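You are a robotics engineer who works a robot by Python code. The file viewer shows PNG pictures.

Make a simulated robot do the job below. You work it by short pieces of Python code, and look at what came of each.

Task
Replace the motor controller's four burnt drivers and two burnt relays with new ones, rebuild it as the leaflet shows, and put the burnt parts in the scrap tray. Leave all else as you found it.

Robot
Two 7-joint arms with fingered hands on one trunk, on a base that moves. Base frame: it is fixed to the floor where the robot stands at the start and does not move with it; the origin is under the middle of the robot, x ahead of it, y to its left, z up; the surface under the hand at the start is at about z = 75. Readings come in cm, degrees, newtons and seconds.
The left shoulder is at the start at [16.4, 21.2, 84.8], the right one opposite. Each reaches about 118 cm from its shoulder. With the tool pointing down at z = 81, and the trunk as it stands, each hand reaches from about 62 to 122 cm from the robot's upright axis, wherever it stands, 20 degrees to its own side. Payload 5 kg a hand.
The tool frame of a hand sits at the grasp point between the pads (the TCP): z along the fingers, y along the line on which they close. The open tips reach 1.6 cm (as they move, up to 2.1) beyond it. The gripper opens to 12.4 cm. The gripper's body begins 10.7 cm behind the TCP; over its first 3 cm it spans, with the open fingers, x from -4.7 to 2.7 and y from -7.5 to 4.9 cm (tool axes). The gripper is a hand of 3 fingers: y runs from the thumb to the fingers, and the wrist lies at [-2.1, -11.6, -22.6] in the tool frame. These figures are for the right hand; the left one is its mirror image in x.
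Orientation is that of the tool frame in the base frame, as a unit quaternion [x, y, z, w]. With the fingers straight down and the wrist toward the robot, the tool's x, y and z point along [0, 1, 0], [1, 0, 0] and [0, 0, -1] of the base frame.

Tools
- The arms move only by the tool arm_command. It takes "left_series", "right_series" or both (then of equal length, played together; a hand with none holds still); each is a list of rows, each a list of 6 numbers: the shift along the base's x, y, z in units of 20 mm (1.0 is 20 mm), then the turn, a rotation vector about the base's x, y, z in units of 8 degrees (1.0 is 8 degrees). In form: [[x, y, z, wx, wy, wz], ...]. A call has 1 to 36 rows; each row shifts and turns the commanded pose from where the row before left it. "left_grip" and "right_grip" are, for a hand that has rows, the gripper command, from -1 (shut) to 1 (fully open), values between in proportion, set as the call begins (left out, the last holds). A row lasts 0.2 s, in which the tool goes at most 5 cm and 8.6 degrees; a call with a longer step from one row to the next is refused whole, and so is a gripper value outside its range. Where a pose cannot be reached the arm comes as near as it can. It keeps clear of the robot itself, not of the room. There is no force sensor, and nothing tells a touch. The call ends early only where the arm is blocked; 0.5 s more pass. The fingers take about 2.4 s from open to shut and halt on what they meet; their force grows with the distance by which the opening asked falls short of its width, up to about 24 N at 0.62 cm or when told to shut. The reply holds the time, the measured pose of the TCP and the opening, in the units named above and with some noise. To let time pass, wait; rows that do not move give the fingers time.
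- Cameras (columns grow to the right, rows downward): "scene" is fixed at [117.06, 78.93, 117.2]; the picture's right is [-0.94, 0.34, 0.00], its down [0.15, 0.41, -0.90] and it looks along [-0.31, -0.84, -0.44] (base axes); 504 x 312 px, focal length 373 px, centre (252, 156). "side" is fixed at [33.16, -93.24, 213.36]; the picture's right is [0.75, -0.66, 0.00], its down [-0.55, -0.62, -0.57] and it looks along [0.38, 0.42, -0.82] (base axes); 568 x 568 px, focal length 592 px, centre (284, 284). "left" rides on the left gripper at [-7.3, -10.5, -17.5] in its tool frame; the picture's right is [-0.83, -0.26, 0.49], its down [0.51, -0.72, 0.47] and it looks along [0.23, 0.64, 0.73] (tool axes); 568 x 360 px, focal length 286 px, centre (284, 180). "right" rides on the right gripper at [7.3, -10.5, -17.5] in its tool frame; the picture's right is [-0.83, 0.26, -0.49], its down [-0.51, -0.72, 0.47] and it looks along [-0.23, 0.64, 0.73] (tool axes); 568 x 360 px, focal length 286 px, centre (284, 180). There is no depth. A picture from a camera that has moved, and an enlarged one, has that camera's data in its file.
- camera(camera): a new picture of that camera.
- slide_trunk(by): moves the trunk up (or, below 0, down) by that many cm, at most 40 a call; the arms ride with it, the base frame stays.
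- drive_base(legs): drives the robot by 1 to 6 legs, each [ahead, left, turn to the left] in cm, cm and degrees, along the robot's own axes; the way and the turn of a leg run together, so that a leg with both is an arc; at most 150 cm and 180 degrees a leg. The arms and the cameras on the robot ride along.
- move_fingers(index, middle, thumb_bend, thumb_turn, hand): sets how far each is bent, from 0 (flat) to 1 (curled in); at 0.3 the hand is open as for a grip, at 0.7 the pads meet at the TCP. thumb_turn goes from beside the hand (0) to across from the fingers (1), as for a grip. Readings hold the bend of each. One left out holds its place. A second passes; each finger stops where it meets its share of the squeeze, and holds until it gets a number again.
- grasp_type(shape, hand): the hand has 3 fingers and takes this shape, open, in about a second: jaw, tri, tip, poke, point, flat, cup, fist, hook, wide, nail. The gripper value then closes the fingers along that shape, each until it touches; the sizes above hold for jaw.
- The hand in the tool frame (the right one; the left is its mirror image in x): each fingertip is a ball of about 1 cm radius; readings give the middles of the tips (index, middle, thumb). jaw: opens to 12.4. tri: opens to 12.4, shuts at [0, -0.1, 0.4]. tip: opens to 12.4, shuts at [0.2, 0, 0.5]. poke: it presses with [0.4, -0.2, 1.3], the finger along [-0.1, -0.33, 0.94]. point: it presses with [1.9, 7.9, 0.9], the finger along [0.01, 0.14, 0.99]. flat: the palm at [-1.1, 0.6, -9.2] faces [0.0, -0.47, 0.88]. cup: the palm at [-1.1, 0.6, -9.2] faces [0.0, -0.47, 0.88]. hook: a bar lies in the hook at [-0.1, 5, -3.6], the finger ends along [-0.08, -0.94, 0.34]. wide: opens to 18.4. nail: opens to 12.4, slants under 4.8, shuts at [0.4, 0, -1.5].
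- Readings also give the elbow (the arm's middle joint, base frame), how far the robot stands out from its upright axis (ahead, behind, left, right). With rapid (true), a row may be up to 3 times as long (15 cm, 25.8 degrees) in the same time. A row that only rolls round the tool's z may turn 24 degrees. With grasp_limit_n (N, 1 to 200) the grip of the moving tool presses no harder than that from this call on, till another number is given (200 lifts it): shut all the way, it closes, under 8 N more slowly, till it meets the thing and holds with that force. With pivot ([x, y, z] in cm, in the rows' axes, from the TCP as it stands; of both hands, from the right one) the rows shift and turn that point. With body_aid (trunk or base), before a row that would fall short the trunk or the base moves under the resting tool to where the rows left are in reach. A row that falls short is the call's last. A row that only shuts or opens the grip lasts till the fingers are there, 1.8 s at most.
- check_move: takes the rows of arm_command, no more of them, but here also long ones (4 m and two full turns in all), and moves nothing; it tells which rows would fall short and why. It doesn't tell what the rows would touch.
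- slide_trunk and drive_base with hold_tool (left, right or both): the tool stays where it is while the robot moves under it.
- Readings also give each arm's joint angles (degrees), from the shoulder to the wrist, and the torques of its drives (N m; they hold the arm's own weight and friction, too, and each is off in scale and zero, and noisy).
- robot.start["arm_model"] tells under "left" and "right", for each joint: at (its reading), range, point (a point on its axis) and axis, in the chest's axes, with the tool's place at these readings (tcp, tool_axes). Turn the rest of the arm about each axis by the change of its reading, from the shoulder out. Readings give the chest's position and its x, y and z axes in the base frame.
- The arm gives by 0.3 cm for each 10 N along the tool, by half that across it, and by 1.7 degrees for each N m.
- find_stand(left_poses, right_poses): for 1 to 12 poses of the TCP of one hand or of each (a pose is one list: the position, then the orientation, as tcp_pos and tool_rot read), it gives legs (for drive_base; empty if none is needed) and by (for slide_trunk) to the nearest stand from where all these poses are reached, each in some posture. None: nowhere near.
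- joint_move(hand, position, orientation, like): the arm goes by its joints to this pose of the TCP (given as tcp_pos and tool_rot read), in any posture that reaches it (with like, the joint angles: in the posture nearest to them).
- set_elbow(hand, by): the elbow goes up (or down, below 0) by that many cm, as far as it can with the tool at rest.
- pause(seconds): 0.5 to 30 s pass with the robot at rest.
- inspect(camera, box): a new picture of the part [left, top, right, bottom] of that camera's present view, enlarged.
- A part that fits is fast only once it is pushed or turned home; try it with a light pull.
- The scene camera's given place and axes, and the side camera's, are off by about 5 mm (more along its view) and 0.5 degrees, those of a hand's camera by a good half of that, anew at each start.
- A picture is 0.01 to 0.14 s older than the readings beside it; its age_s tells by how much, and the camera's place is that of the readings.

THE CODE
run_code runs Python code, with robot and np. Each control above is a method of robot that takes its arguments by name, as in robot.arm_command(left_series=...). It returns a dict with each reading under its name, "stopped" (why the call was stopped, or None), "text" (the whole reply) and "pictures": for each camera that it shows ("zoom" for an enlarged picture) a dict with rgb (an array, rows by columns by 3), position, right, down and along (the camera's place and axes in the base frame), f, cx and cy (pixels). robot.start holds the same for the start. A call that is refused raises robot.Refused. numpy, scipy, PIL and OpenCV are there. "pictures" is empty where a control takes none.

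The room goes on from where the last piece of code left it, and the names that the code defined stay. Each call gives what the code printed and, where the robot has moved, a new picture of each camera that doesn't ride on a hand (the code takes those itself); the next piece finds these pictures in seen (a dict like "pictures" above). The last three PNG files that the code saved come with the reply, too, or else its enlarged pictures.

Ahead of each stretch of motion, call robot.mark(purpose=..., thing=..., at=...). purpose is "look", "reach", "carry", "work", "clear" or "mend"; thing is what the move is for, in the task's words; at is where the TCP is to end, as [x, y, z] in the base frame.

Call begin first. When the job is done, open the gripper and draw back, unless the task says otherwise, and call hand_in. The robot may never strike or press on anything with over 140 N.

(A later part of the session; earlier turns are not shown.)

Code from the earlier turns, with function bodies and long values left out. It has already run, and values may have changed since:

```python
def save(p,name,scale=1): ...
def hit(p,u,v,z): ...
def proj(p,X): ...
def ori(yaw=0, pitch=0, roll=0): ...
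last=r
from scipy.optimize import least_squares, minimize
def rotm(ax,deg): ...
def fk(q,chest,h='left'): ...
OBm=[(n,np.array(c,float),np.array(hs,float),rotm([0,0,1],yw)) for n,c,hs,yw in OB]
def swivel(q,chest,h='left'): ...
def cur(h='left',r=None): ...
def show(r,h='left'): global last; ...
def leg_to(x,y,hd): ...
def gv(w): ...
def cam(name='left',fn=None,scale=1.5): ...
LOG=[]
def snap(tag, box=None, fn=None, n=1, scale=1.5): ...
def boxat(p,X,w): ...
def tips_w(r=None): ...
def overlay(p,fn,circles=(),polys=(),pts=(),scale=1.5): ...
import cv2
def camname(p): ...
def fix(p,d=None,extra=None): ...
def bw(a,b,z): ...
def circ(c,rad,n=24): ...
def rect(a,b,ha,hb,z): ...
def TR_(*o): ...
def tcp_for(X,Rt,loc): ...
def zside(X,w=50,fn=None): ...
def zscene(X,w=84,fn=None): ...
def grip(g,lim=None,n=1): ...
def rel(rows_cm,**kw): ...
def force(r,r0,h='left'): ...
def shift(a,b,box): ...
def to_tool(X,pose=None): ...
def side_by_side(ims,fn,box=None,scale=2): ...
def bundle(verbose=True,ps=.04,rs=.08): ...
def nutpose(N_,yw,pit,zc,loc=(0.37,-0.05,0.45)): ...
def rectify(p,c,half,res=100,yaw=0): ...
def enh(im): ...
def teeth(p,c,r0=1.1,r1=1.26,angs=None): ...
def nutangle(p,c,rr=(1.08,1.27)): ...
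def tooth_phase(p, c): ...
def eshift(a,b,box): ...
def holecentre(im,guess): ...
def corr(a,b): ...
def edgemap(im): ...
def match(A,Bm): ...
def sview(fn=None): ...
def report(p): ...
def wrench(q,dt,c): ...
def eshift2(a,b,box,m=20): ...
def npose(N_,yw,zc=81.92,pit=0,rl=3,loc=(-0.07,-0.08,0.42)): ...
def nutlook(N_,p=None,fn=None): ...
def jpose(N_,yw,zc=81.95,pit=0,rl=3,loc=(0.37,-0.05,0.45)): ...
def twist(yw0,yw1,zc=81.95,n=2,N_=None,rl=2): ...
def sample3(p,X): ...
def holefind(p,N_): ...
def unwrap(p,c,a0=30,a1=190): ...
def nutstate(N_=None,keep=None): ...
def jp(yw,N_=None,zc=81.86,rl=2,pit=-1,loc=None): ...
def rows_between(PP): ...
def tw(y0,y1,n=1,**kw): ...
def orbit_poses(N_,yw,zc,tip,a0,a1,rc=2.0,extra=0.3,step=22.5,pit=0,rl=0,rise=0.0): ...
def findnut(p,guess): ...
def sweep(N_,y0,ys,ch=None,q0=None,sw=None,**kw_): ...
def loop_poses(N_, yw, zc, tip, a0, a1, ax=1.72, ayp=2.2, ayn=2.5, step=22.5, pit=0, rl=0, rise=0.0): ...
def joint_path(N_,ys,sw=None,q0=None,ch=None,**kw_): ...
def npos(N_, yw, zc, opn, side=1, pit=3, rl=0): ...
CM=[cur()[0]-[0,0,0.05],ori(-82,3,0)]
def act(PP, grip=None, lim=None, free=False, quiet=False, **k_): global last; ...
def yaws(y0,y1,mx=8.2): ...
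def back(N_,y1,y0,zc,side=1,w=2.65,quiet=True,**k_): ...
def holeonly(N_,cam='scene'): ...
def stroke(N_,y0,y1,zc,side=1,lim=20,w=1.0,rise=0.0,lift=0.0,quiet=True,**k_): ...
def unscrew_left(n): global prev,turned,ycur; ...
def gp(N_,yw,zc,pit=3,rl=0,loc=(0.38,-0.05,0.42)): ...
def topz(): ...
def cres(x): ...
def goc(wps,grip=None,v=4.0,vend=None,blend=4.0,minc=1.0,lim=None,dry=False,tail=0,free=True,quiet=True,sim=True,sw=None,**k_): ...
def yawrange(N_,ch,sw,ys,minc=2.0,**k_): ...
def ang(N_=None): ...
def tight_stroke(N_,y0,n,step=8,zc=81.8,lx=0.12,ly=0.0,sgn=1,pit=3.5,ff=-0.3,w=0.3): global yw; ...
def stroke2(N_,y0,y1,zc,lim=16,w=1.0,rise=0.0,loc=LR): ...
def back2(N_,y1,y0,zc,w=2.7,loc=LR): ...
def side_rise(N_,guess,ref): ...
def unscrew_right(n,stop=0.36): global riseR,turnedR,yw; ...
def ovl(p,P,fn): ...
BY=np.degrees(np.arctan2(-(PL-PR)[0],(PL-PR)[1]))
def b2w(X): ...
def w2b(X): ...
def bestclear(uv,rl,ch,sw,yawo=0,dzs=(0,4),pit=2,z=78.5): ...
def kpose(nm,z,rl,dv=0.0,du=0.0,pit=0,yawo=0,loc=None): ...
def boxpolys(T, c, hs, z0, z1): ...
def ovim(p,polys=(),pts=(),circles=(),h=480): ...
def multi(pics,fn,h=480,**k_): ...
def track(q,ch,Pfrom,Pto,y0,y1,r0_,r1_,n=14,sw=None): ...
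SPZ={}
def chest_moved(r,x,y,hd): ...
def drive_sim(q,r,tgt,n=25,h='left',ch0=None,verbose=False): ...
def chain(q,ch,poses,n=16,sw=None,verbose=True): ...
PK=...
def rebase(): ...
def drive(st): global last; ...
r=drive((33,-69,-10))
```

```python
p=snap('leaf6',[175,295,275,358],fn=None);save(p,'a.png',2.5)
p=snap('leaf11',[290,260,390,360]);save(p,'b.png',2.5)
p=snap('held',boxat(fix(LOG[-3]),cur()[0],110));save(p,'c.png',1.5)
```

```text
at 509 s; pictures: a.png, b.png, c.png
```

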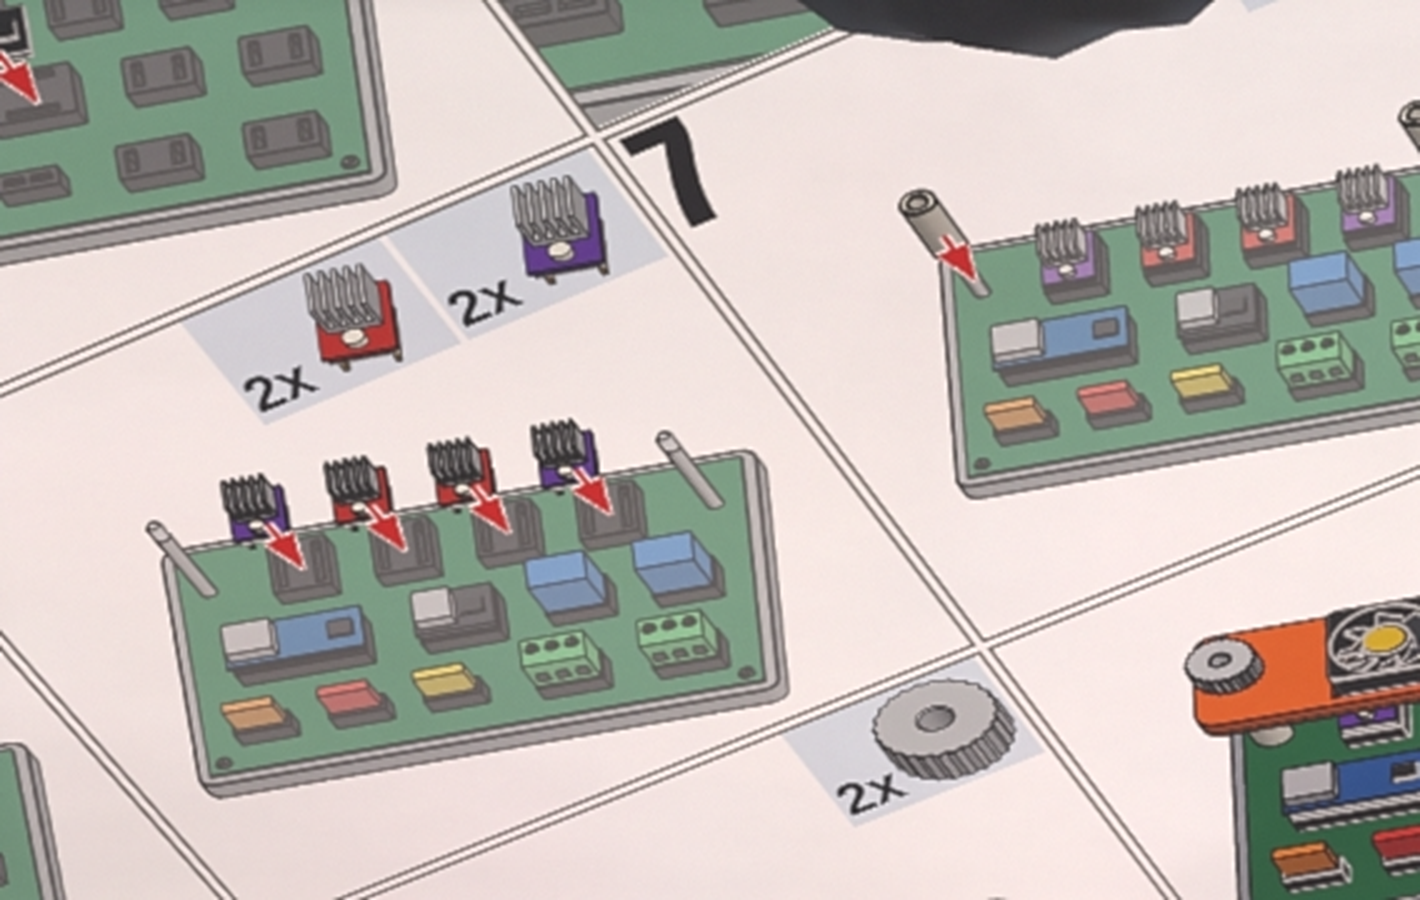

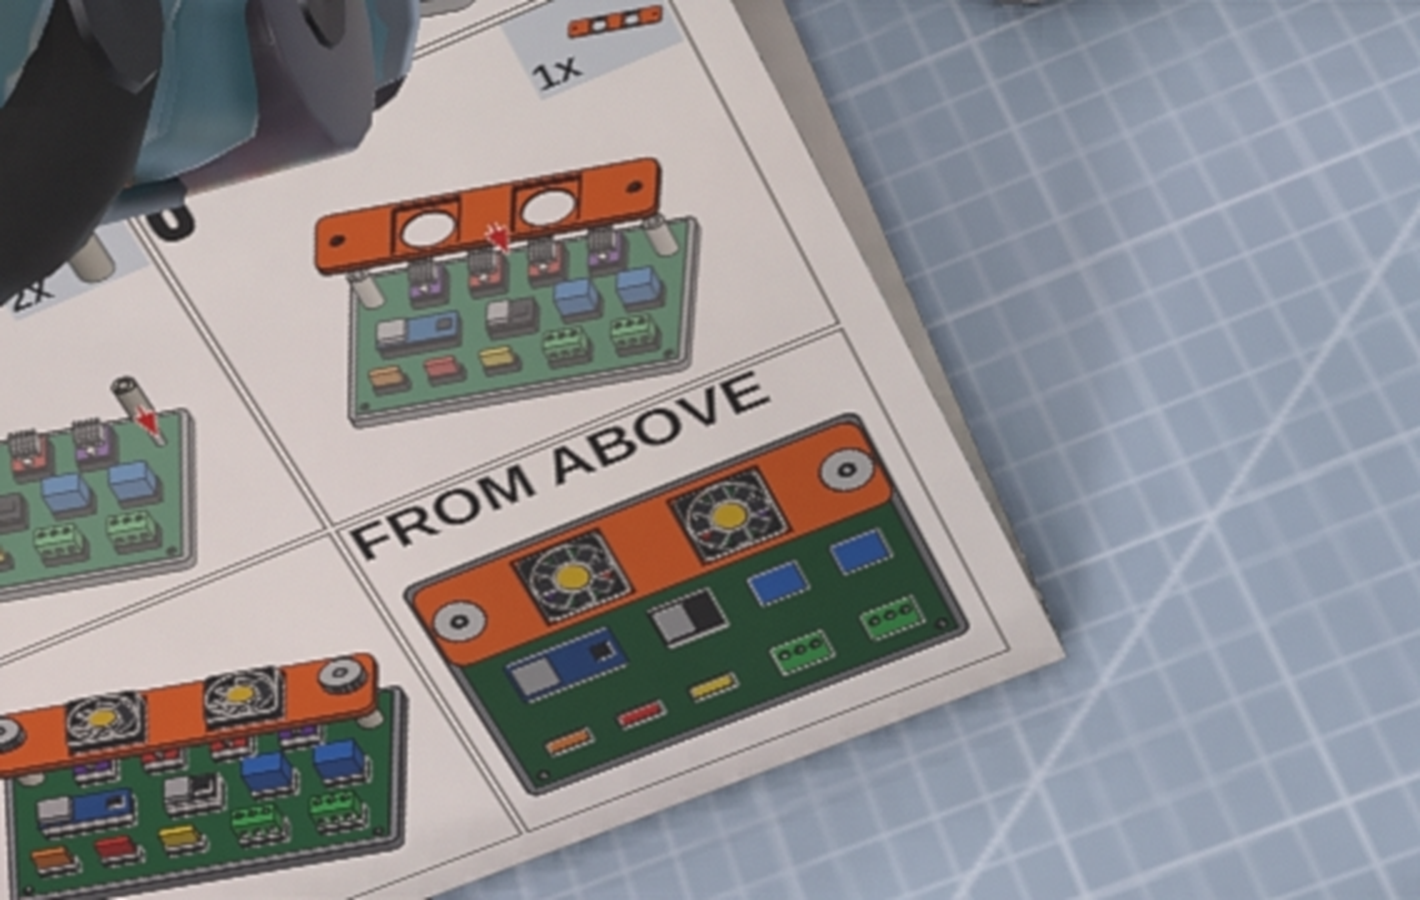

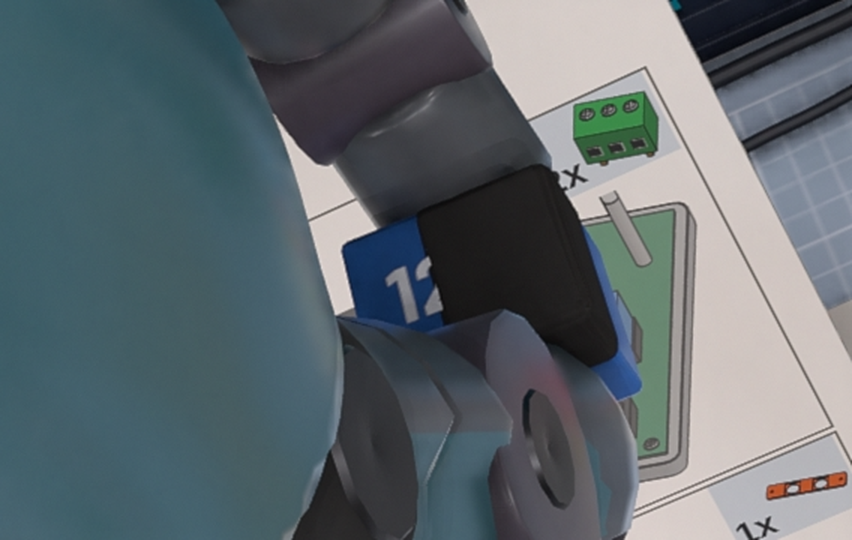

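```python
w=[(np.array([88,-26,104.]),ori(-18,0,-11)),(np.array([65.5,-8.5,86.]),ori(-35,0,-11))]
rows=goc(w,dry=True,blend=12)
print(robot.check_move(left_series=rows)['text'])
print(w[-1][0]+w[-1][1].apply([-7.3,-10.5,-17.5]))
```

```text
plan 20 rows; min clearance ((3.7, 'monitor', 'wrist'), 20, 0.0) ik err 0.0 q end [ 138.  140. -115.  111.  106.  -71.  -53.]
every row is in reach
left fingertips at the last pose, as now bent (base frame): [[66.3, -9.6, 85.6], [66.7, -6.2, 92.7], [63.9, -7.6, 85.7]]
[ 54.704  -5.612 104.571]
at 509 s; pictures: scene, side
```

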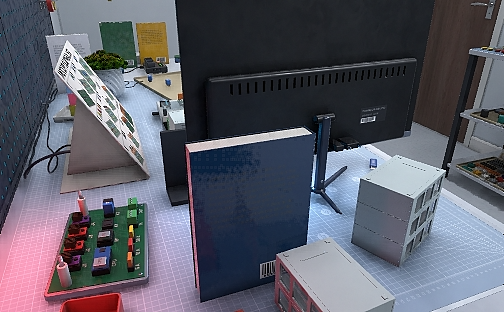

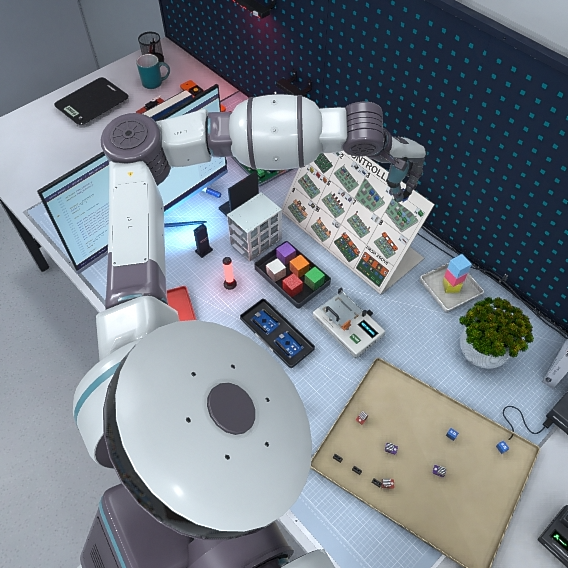

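```python
def camat(P,Rt):
    return dict(position=np.array(P)+Rt.apply([-7.3,-10.5,-17.5]),right=Rt.apply([-0.83,-0.26,0.49]),down=Rt.apply([0.51,-0.72,0.47]),along=Rt.apply([0.23,0.64,0.73]),f=286,cx=284,cy=180)
LB=np.array([60.3,-8.8,75.7]);nrm=np.array([-0.93,0.37,0])
for P,Rt in [((63,-13,86),ori(-35,0,-11)),((63,-13,80),ori(-35,0,-11)),((63,-13,86),ori(-20,0,-11)),((63,-13,86),ori(0,0,-11)),((63,-13,80),ori(-10,0,-11)),((62,-13,82),ori(-22,12,-11))]:
    c=camat(P,Rt);d=c['position']-LB
    print(P,proj(c,LB).round(0),'angle',np.degrees(np.arcsin(d@nrm/np.linalg.norm(d))).round(0))
```

```text
(63, -13, 86) [312. 335.] angle 14.0
(63, -13, 80) [293. 324.] angle 17.0
(63, -13, 86) [299. 332.] angle 12.0
(63, -13, 86) [284. 323.] angle 8.0
(63, -13, 80) [268. 316.] angle 13.0
(62, -13, 82) [279. 329.] angle 25.0
at 509 s; pictures: none, as the robot has not moved
```

```python
robot.mark(purpose='carry',thing='burnt relay K1 to the scrap tray',at=[63,-13.5,77.8])
w=[(np.array([86,-27,104.]),ori(-18,0,-11)),(np.array([64,-14,90.]),ori(-34,0,-11)),(np.array([63,-13.5,81.5]),ori(-35,0,-11))]
r=goc(w,blend=10,quiet=False)
p=snap('scrap',fn='l.png',scale=2);p=snap('scrapz',boxat(fix(p),LB,190));save(p,'a.png',2.5)
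```

```text
plan 21 rows; min clearance ((8.6, 'monitor', 'wrist'), 20, 0.0) ik err 0.0 q end [ 139.  146. -121.  117.  101.  -68.  -52.]
t 513.5 stopped None | tcp [ 63.02 -13.63  81.37] yaw -35.1 z [-0.109 -0.158 -0.981] | w 1.0 q [121.1, 137.0, -121.6, 116.8, 113.6, -50.7, -58.2] sw 13 [(8.7, 'monitor', 'wrist'), (9.5, 'bulge', 'wrist')]
   tips [[-0.25, 1.37, 0.53], [1.25, -0.17, -7.06], [-0.01, -1.6, 0.27]] tq [-13.82, -3.71, 15.27, 5.31, 1.18, -0.09, 0.2] base [32.5, -68.63, -10.7] chest [37.21, -69.45, 126.77]
   t 513.5 err [ 0.02 -0.13 -0.13] [-0.1 -0.  -0.1] w 1.0 stopped None sw 13
at 514 s; pictures: scene, side, l.png, a.png
```

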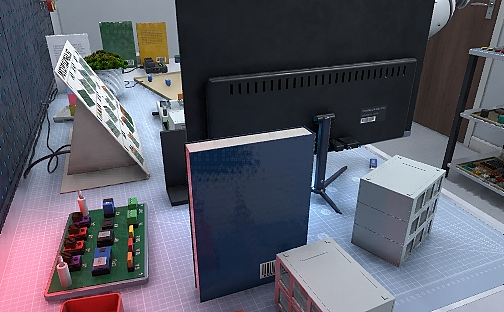

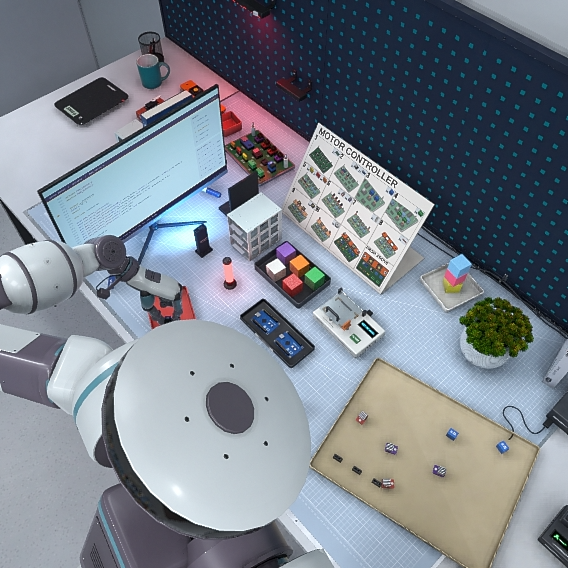

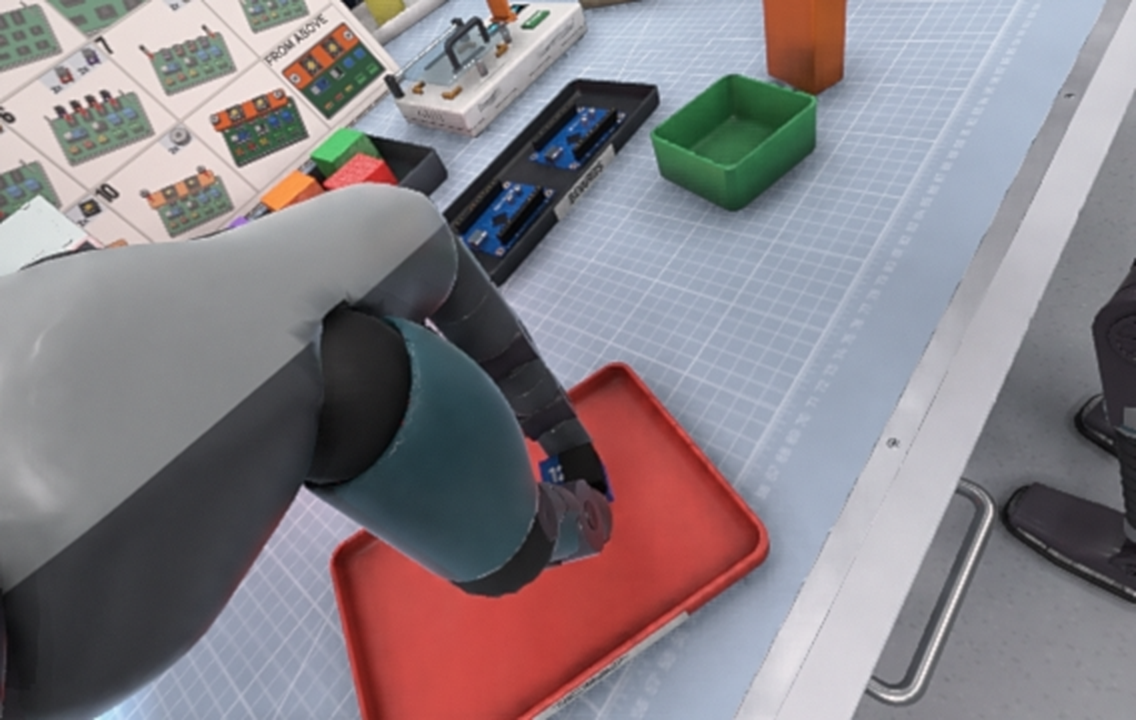

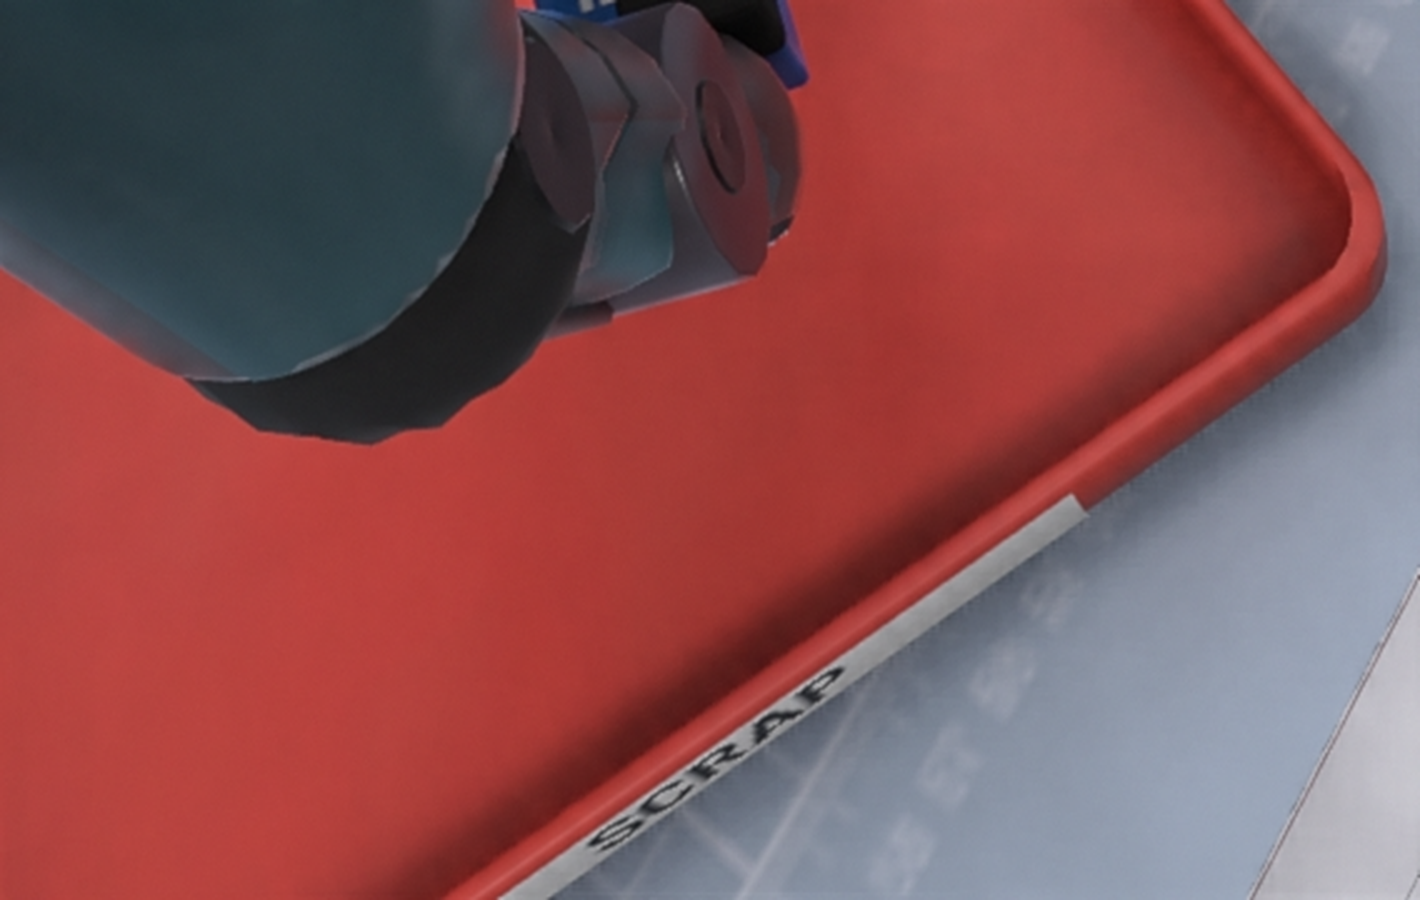

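```python
q_=fix(LOG[-2]);print([hit(q_,u/2,v/2,76.3).round(1) for u,v in ((618,362),(770,535),(330,550))])
Rs_=ori(-35,0,-11)
r=goc([(np.array([63.2,-14.2,77.8]),Rs_)],v=2,vend=0.4)
r0=r
robot.mark(purpose='clear',thing='burnt relay K1 in the scrap tray',at=[63.2,-14.2,77.8])
r=act([tuple(CM)]*3,grip=gv(2.8))
p=snap('drop1');p=snap('drop1z',boxat(fix(p),cur()[0],140));save(p,'a.png',1.5)
```

```text
[array([ 67.4, -21. ,  76.3]), array([ 56.8, -16.9,  76.3]), array([74.4, -4.8, 76.3])]
plan 3 rows; min clearance ((7.3, 'desk', 'hand'), 3, 0.0) ik err 0.0 q end [ 123.  136. -127.  115.  112.  -48.  -59.]
   t 514.6 err [-0.05  0.    0.05] [-0.1  0.1 -0.1] w 1.0 stopped None sw 18
t 516.5 stopped None | tcp [ 63.15 -14.19  77.88] yaw -35.1 z [-0.109 -0.158 -0.981] | w 2.78 q [120.0, 134.0, -126.5, 115.2, 115.1, -45.0, -61.0] sw 18 [(7.3, 'desk', 'hand'), (9.4, 'monitor', 'wrist')]
   tips [[-0.15, 2.35, 0.59], [1.33, -0.41, -5.67], [-0.02, -2.56, 0.28]] tq [-12.39, -3.31, 13.59, 5.19, 0.97, 0.01, 0.08] base [32.49, -68.63, -10.7] chest [37.27, -69.39, 126.83]
   t 516.5 err [-0.03  0.01  0.06] [-0.  -0.1 -0. ] w 2.78 stopped None sw 18
at 517 s; pictures: scene, side, a.png
```

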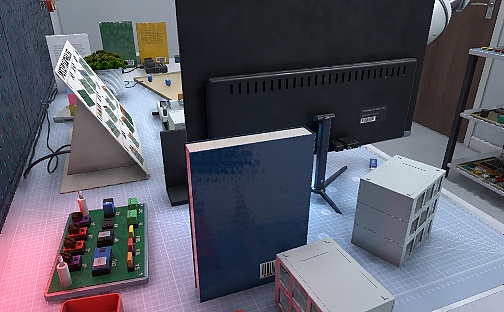

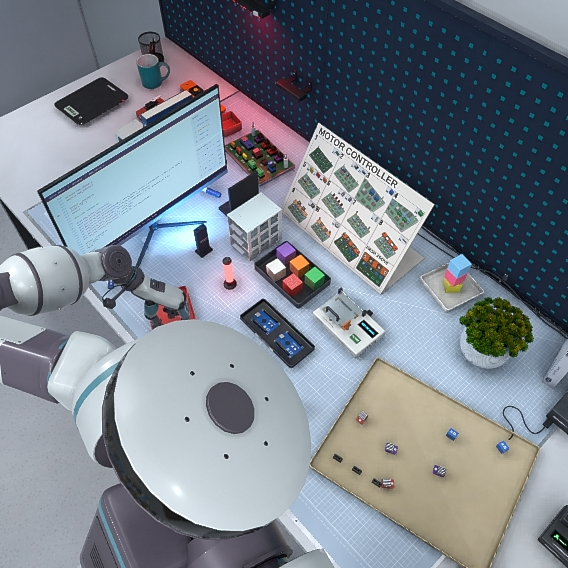

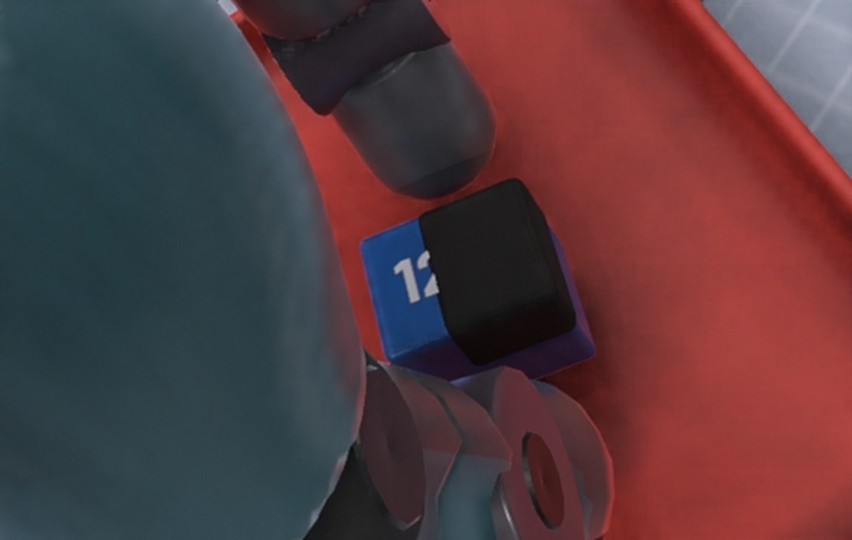

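```python
pa=fix(SPZ['A'])
cs=np.array([hit(pa,u,v,77.7) for u,v in ((234,255),(347,332),(298,402),(186,326))]);cA=cs.mean(0)
def edge_yaw(cs):
    e=[cs[(i+1)%4]-cs[i] for i in range(4)]
    return [(round(float(np.linalg.norm(x)),2),round(float(np.degrees(np.arctan2(x[1],x[0]))),1)) for x in e]
print(cA,edge_yaw(cs))
pb=fix(SPZ['B']);csB=np.array([hit(pb,u-568,v,77.7) for u,v in ((823,257),(906,370),(826,414),(744,301))]);cB=csB.mean(0);print(cB,edge_yaw(csB))
pz=zscene(cA,w=40)
def Tof(c,yaw,M=None):
    Rz=rotm([0,0,1],yaw) if M is None else M
    return lambda X:np.array([c[0],c[1],0])+Rz@np.array(X,float)
multi([pz,SPZ['A']],'a.png',h=600,polys=boxpolys(Tof(cA,-170),(0,0),(0.8,1.05),75.8,77.7))
```

```text
[ 96.227 -82.197  77.7  ] [(2.15, -80.2), (1.58, -171.7), (2.12, 100.1), (1.59, 9.5)]
[102.595 -92.128  77.7  ] [(2.14, -104.8), (1.65, 165.0), (2.13, 75.2), (1.64, -14.5)]
at 517 s; pictures: a.png
```

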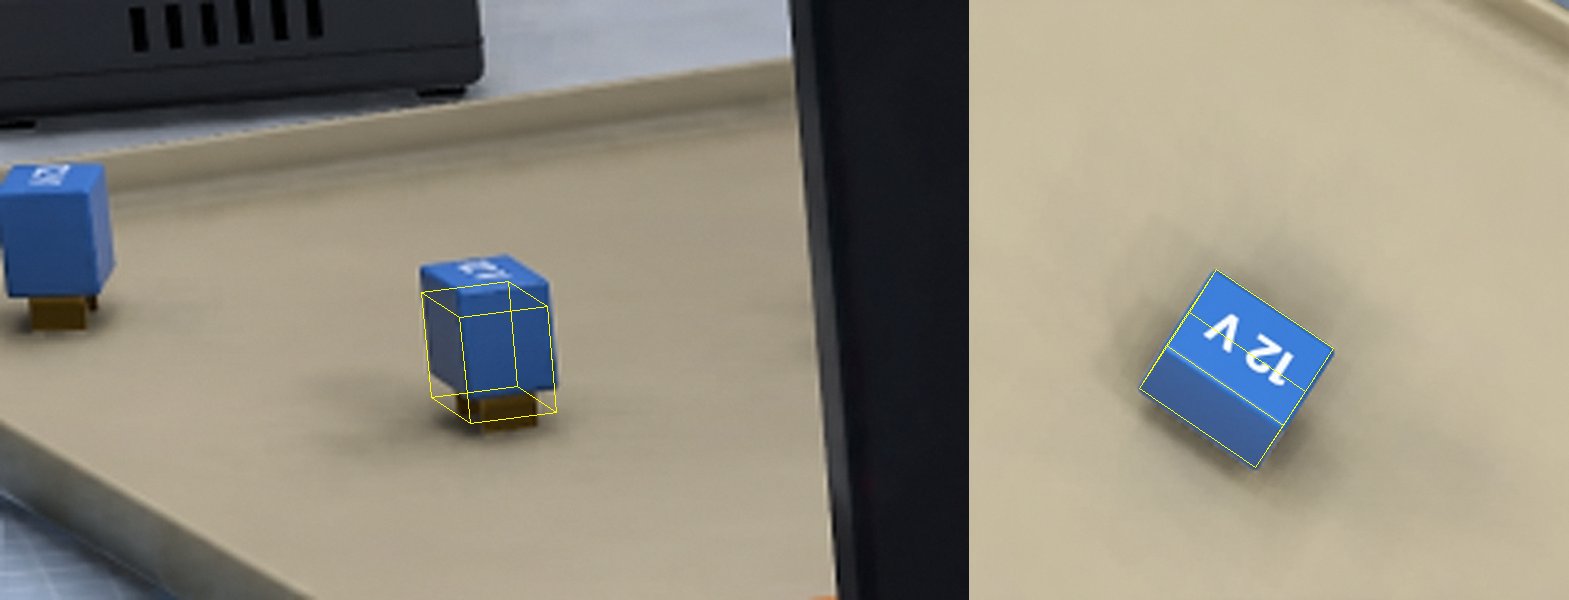

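```python
RA=ori(-170.2,0,-11)
PA=tcp_for([96.05,-82.2,81.6],RA,(-0.1,-0.08,0.42))
w=[(CM[0]+[0.3,-0.5,6.5],ori(-37,0,-11)),(np.array([76,-38,91.]),ori(-85,0,-11)),(np.array([92,-74,89.]),ori(-160,0,-11)),(PA+[0,0,4],RA),(PA,RA)]
rows=goc(w,dry=True,blend=8)
print(robot.check_move(left_series=rows)['text'])
```

```text
plan 25 rows; min clearance ((5.6, 'plant', 'hand'), 25, 0.0) ik err 0.0 q end [ 108.   14. -107.   71.  123.  -89. -104.]
every row is in reach
left fingertips at the last pose, as now bent (base frame): [[93.6, -82.5, 81.4], [96.8, -84.6, 87.3], [98.4, -81.9, 81.7]]
at 517 s; pictures: scene, side
```

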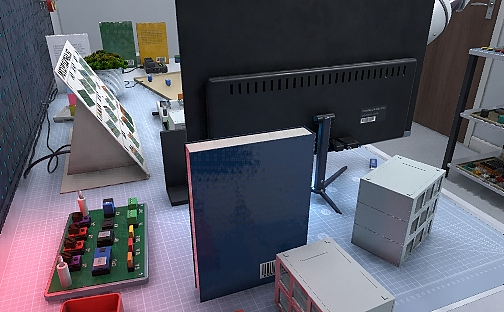

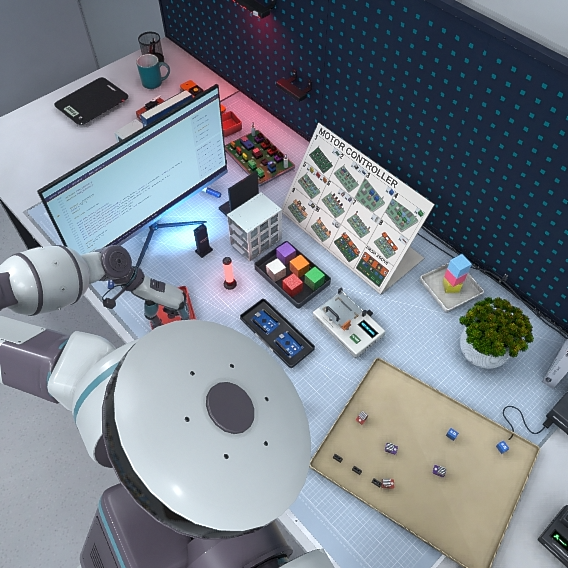

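```python
robot.mark(purpose='reach',thing='new relay for K1',at=[96.05,-82.1,77.8])
r=goc(w,blend=8,quiet=False)
p=snap('A_1',fn='l.png',scale=2);pzA=snap('A_1z',boxat(fix(p),cA,110))
ps=zside(cA,w=60);pc=zscene(cA+[0,0,1.5],w=50)
pol=boxpolys(Tof(cA,-170.2),(0,0),(0.8,1.05),75.8,77.7)
multi([pzA,ps],'a.png',h=600,polys=pol,circles=[(t,0.75) for t in tips_w()[[0,2]]])
multi([pc],'b.png',h=600,polys=pol,circles=[(t,0.75) for t in tips_w()[[0,2]]])
```

```text
plan 25 rows; min clearance ((5.6, 'plant', 'hand'), 25, 0.0) ik err 0.0 q end [ 108.   14. -107.   71.  123.  -89. -104.]
t 521.9 stopped None | tcp [ 95.96 -82.28  81.89] yaw -169.9 z [-0.035  0.188 -0.982] | w 2.78 q [107.8, 14.0, -106.8, 71.3, 123.1, -89.0, -103.7] sw 11 [(5.6, 'plant', 'hand'), (10.0, 'gbook', 'wrist')]
   tips [[-0.15, 2.35, 0.59], [1.33, -0.41, -5.67], [-0.02, -2.56, 0.28]] tq [44.08, -0.9, 14.44, 1.36, 1.01, -0.8, 0.1] base [32.5, -68.63, -10.7] chest [37.27, -69.39, 126.87]
   t 521.9 err [-0.04  0.11 -0.1 ] [-0.   0.1  0.3] w 2.78 stopped None sw 11
at 522 s; pictures: scene, side, l.png, a.png, b.png
```

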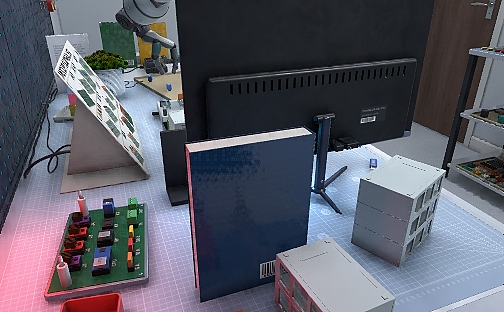

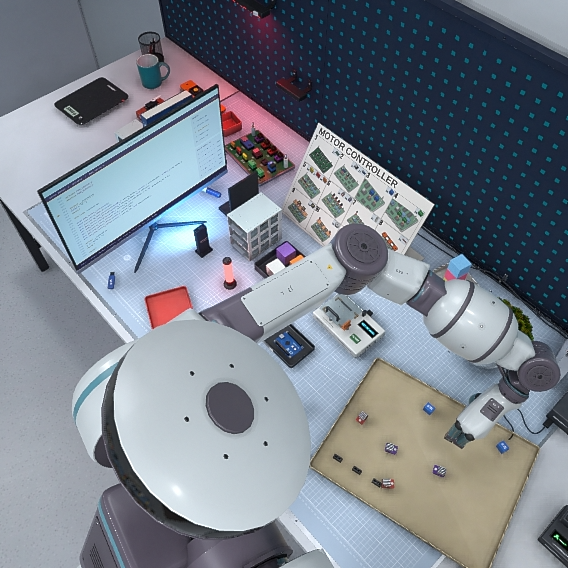

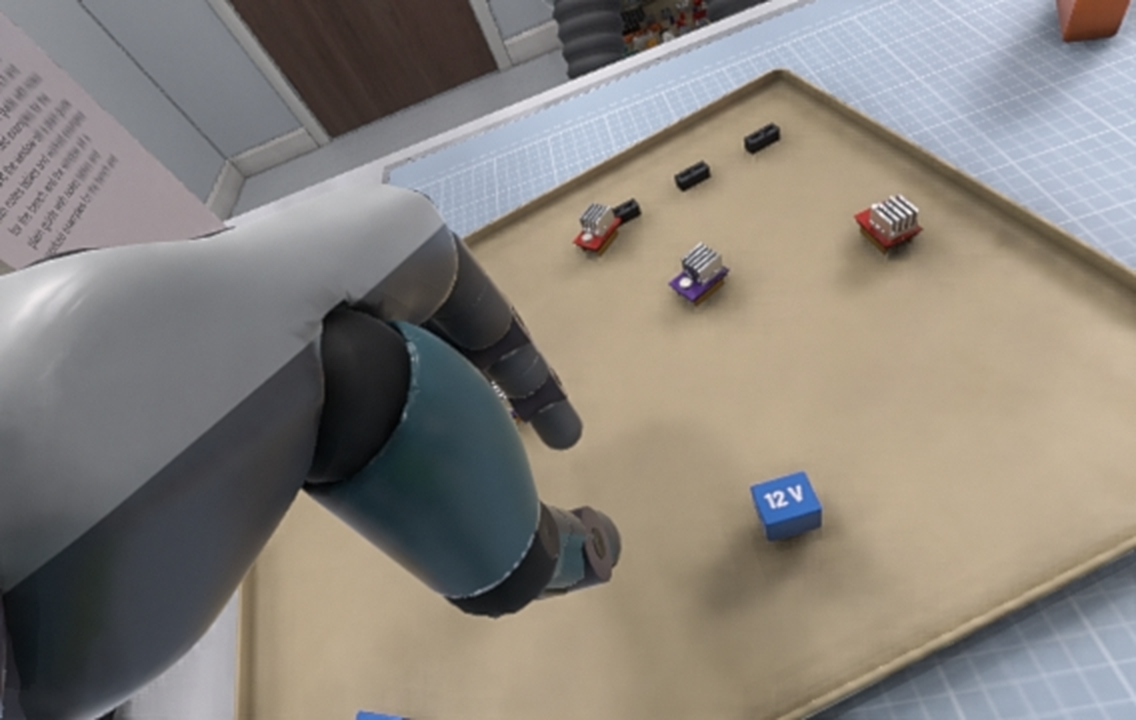

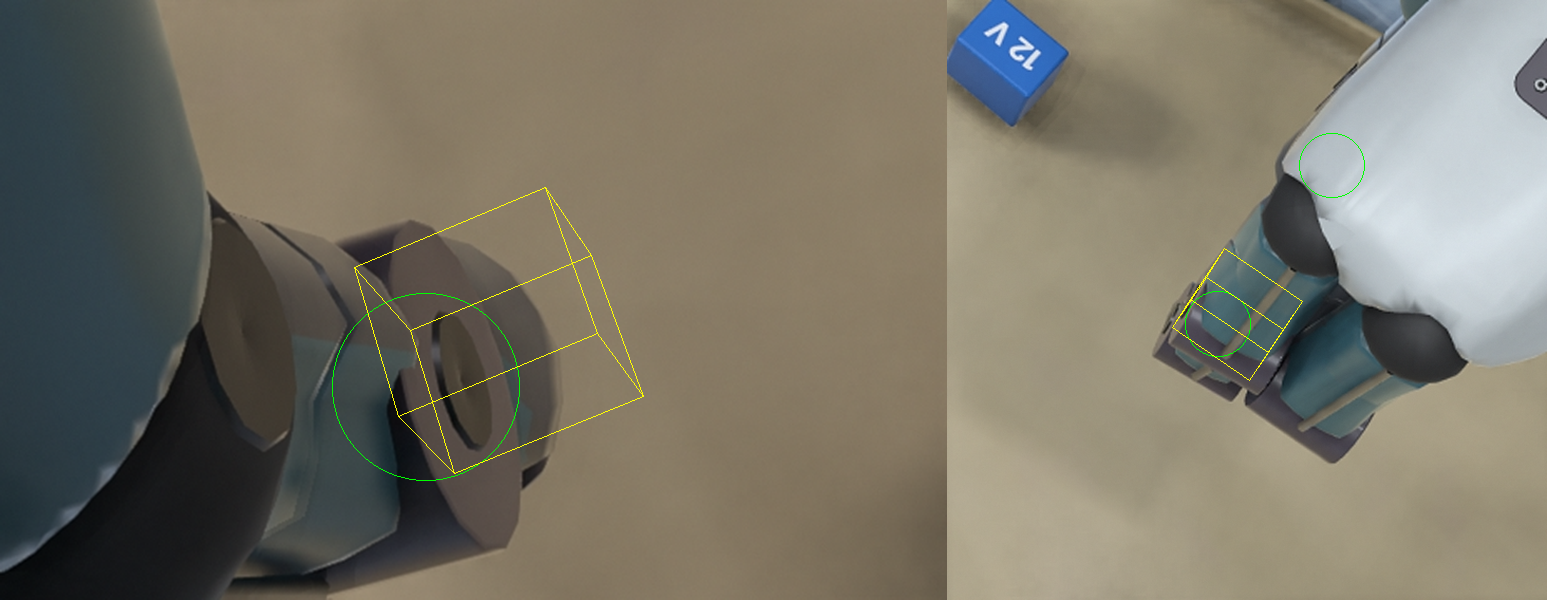

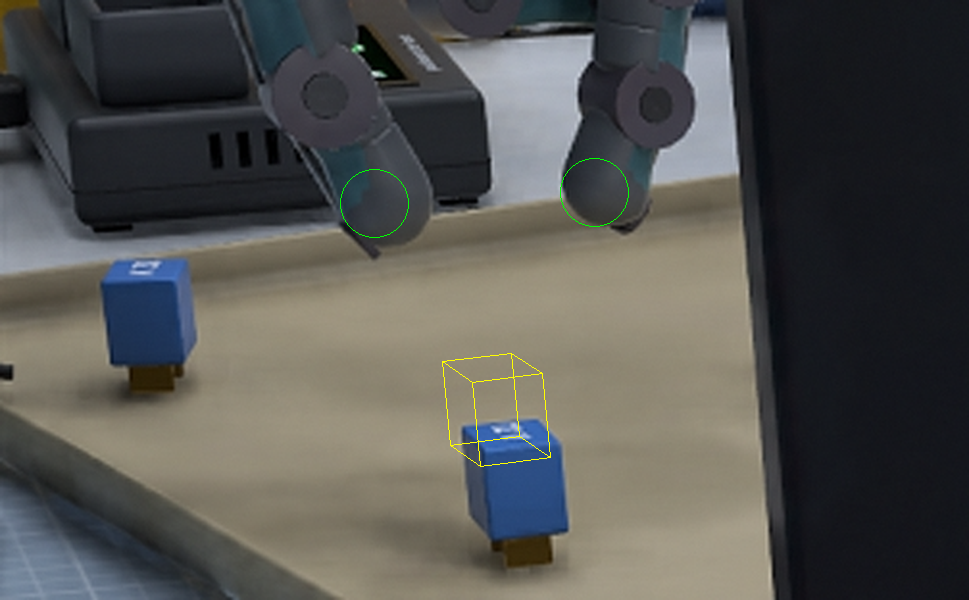

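```python
p=snap('A_2');q_=fix(p);X=hit(q_,393,248,77.9);print(X)
pzA=snap('A_2z',boxat(q_,X,95));ps=zside(X,w=40);pc=zscene(X-[0,0,1],w=40)
multi([pzA,ps],'a.png',h=600)
multi([pc],'b.png',h=600)
S3=robot.camera(camera='side')['pictures']['side'];save(S3,'s.png',2)
```

```text
[ 96.887 -74.706  77.9  ]
at 522 s; pictures: a.png, b.png, s.png
```

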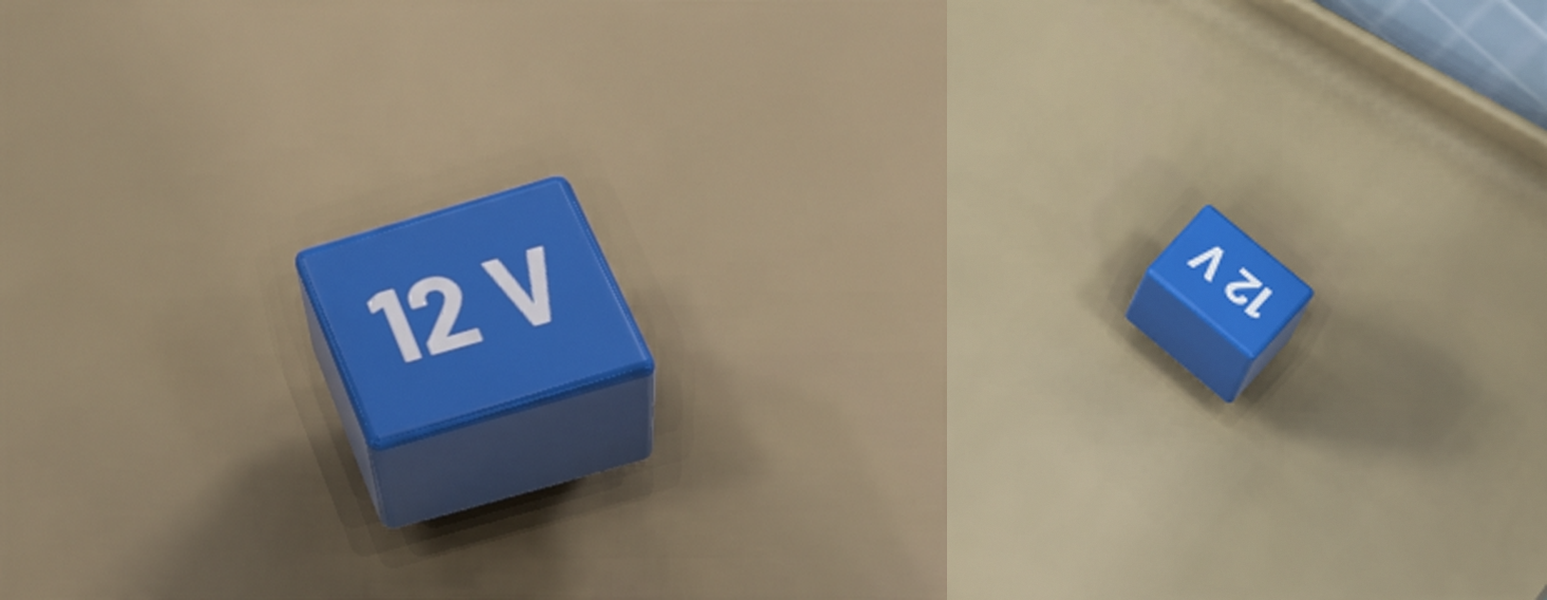

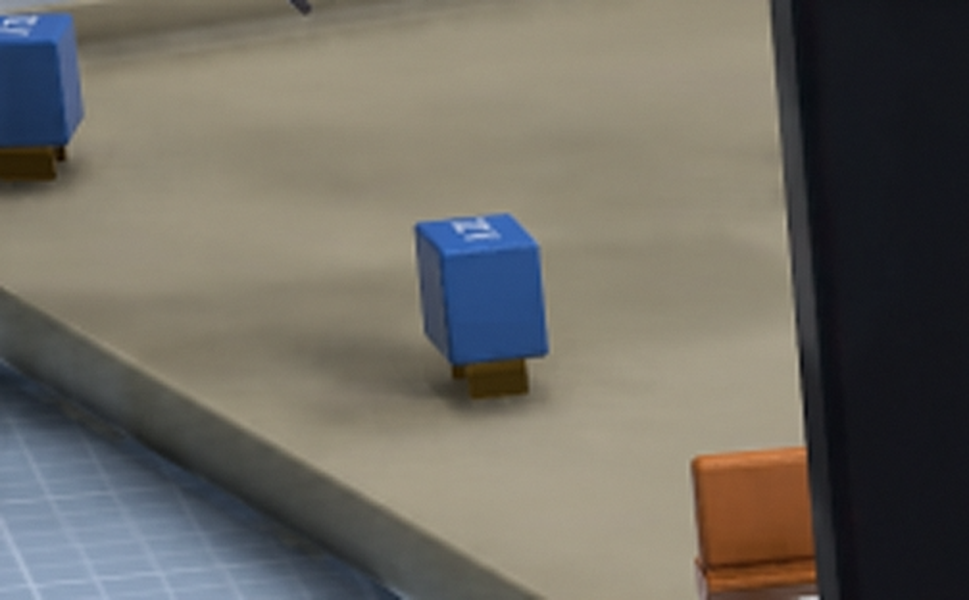

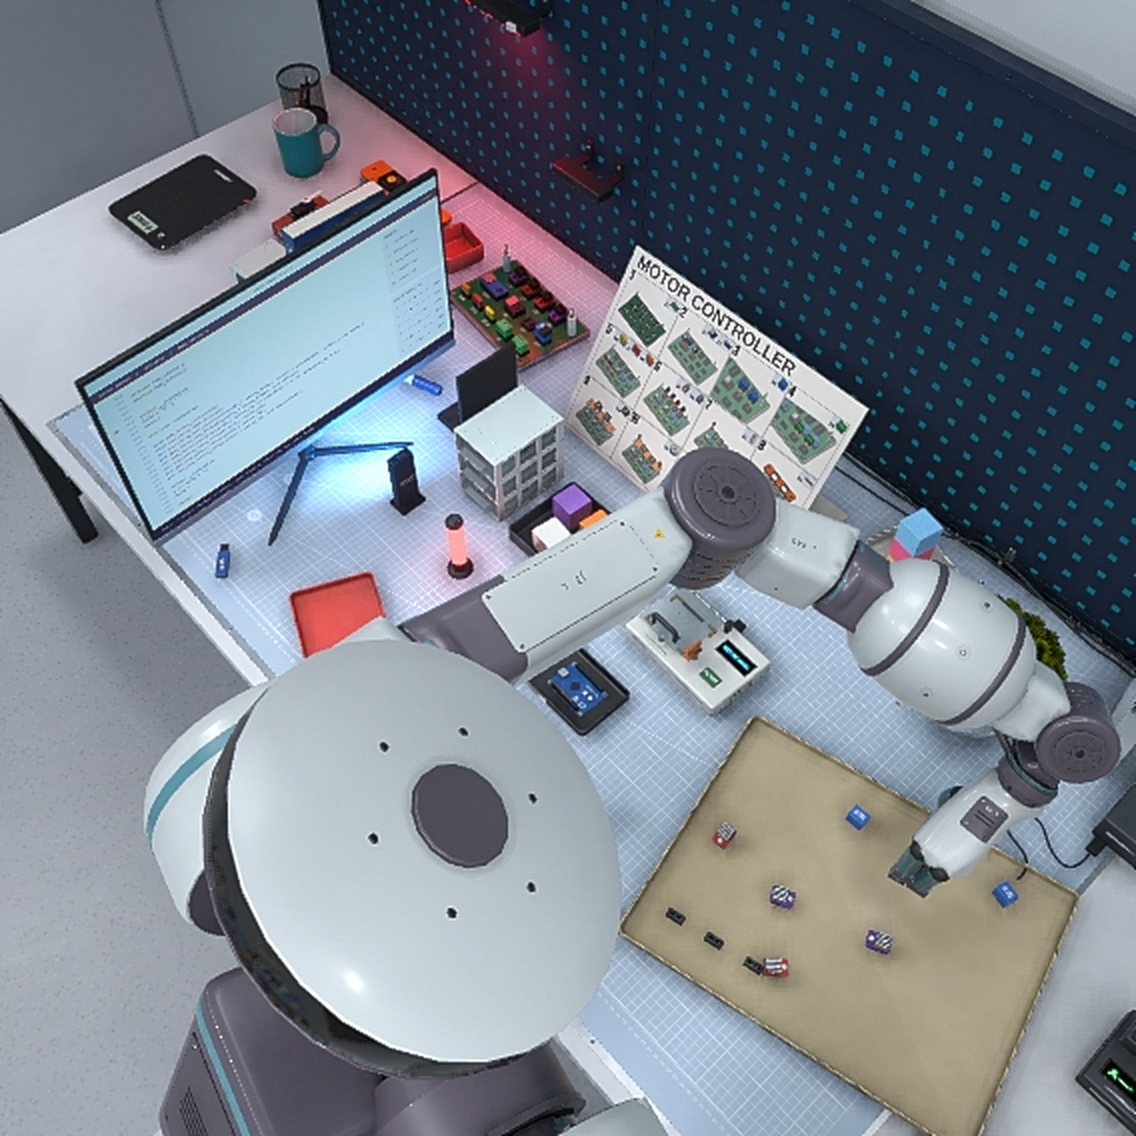

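```python
from scipy.spatial import ConvexHull
def bluemask(p):
    a=np.asarray(p['rgb']).astype(float);return ((a[...,2]-a[...,0])/(a.sum(2)+1)>0.13)&(a[...,2]>40)
def hull_pts(mask,seed=None):
    n,lab,st,cen=cv2.connectedComponentsWithStats(mask.astype(np.uint8))
    i=1+st[1:,4].argmax() if seed is None else 1+np.argmin([np.linalg.norm(cen[j]-seed)+(1e3 if st[j,4]<200 else 0) for j in range(1,n)])
    c=max(cv2.findContours((lab==i).astype(np.uint8),cv2.RETR_EXTERNAL,cv2.CHAIN_APPROX_NONE)[0],key=len)[:,0,:]+0.5
    return c
def rbox(hs,z0,z1,rad=0.07):
    P=[]
    for sx in(1,-1):
        for sy in(1,-1):
            for z,sz in((z0,-1),(z1,1)):
                c=np.array([sx*(hs[0]-rad),sy*(hs[1]-rad),z-sz*rad])
                for d in([1,0,0],[0,1,0],[0,0,1],[1,1,0],[1,0,1],[0,1,1],[1,1,1]):
                    d=np.array(d)*[sx,sy,sz];P.append(c+rad*d/np.linalg.norm(d))
    return np.array(P)
RELAY=rbox((0.8,1.05),-1.9,0)     # origin at the top centre
def projN(p,X):
    d=X-np.array(p['position']);a=d@np.array(p['along']);return np.stack([p['cx']+p['f']*(d@np.array(p['right']))/a,p['cy']+p['f']*(d@np.array(p['down']))/a],1)
def sil_res(p,W,c):
    H=ConvexHull(projN(p,W));return (c@H.equations[:,:2].T+H.equations[:,2]).max(1)+0.5
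def fit_relay(pics,x0,zfix=None,model=None):
    model=RELAY if model is None else model
    cs=[hull_pts(bluemask(p),proj(fix(p),x0[:3]))[::3] for p in pics];ps_=[fix(p) for p in pics]
    def res(x):
        W=x[:3]+model@rotm([0,0,1],x[3]).T
        return np.concatenate([sil_res(p,W,c)*np.linalg.norm(x[:3]-p['position'])/p['f']*100/np.sqrt(len(c)) for p,c in zip(ps_,cs)]+([[1e3*(x[2]-zfix)]] if zfix else []))
    s=least_squares(res,np.array(x0,float),loss='soft_l1',f_scale=0.3,diff_step=1e-5);return s.x,round(float(np.linalg.norm(s.fun)),2)
x0=[96.9,-74.7,77.9,-177]
print('hand',fit_relay([pzA],x0));print('side',fit_relay([ps],x0,77.9));print('hand+side',fit_relay([pzA,ps],x0));print('hand+scene',fit_relay([pzA,pc],x0));print('side+scene',fit_relay([ps,pc],x0))
```

```text
hand (array([  97.031,  -74.738,   78.208, -176.568]), 6.56)
side (array([  96.934,  -74.269,   77.9  , -176.197]), 5.26)
hand+side (array([  96.921,  -74.638,   77.946, -177.179]), 29.35)
hand+scene (array([  96.926,  -74.718,   78.024, -176.906]), 14.11)
side+scene (array([  96.862,  -74.31 ,   78.131, -180.338]), 10.7)
at 522 s; pictures: none, as the robot has not moved
```

```python
OB_plant=[i for i,o in enumerate(OBm) if o[0]=='plant'][0]
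OBm[OB_plant]=('plant',np.array([119.5,-73,82.5]),np.array([9.3,9.3,7.5]),np.eye(3));OBm.append(('plant_top',np.array([119.5,-73,84.3]),np.array([6,6,9.3]),np.eye(3)))
LG=np.array([-0.13,-0.1,0.42])
RA=ori(-176.9,0,-11);GA=np.array([96.93,-74.72,77.42]);PA=tcp_for(GA,RA,LG)
robot.mark(purpose='reach',thing='new relay for K1',at=list(map(float,PA.round(1))))
r=goc([(PA+[0,-0.3,3.3],RA),(PA,RA)],v=2.5,vend=0.4,blend=2.5,quiet=False)
p=snap('A_3');pzA=snap('A_3z',boxat(fix(p),GA,95));pc=zscene(GA,w=40)
pol=boxpolys(Tof(GA,-176.9),(0,0),(0.8,1.05),76.1,78.0)
multi([pzA,pc],'a.png',h=560,polys=pol,circles=[(t,0.75) for t in tips_w()[[0,2]]])
```

```text
plan 6 rows; min clearance ((1.9, 'plant_top', 'wrist'), 6, 0.0) ik err 0.0 q end [ 106.   19. -110.   74.  119.  -90. -113.]
t 523.7 stopped None | tcp [ 96.85 -74.85  77.86] yaw -176.6 z [-0.014  0.191 -0.981] | w 2.78 q [107.0, 19.0, -110.2, 73.9, 119.6, -89.6, -112.7] sw 14 [(1.7, 'plant_top', 'wrist'), (2.9, 'plant', 'hand')]
   tips [[-0.15, 2.35, 0.59], [1.33, -0.41, -5.67], [-0.02, -2.56, 0.28]] tq [43.74, -1.56, 14.89, 2.12, 0.84, -0.82, 0.23] base [32.49, -68.63, -10.7] chest [37.21, -69.35, 126.68]
   t 523.7 err [0.01 0.08 0.05] [0.  0.2 0.3] w 2.78 stopped None sw 14
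at 524 s; pictures: scene, side, a.png
```

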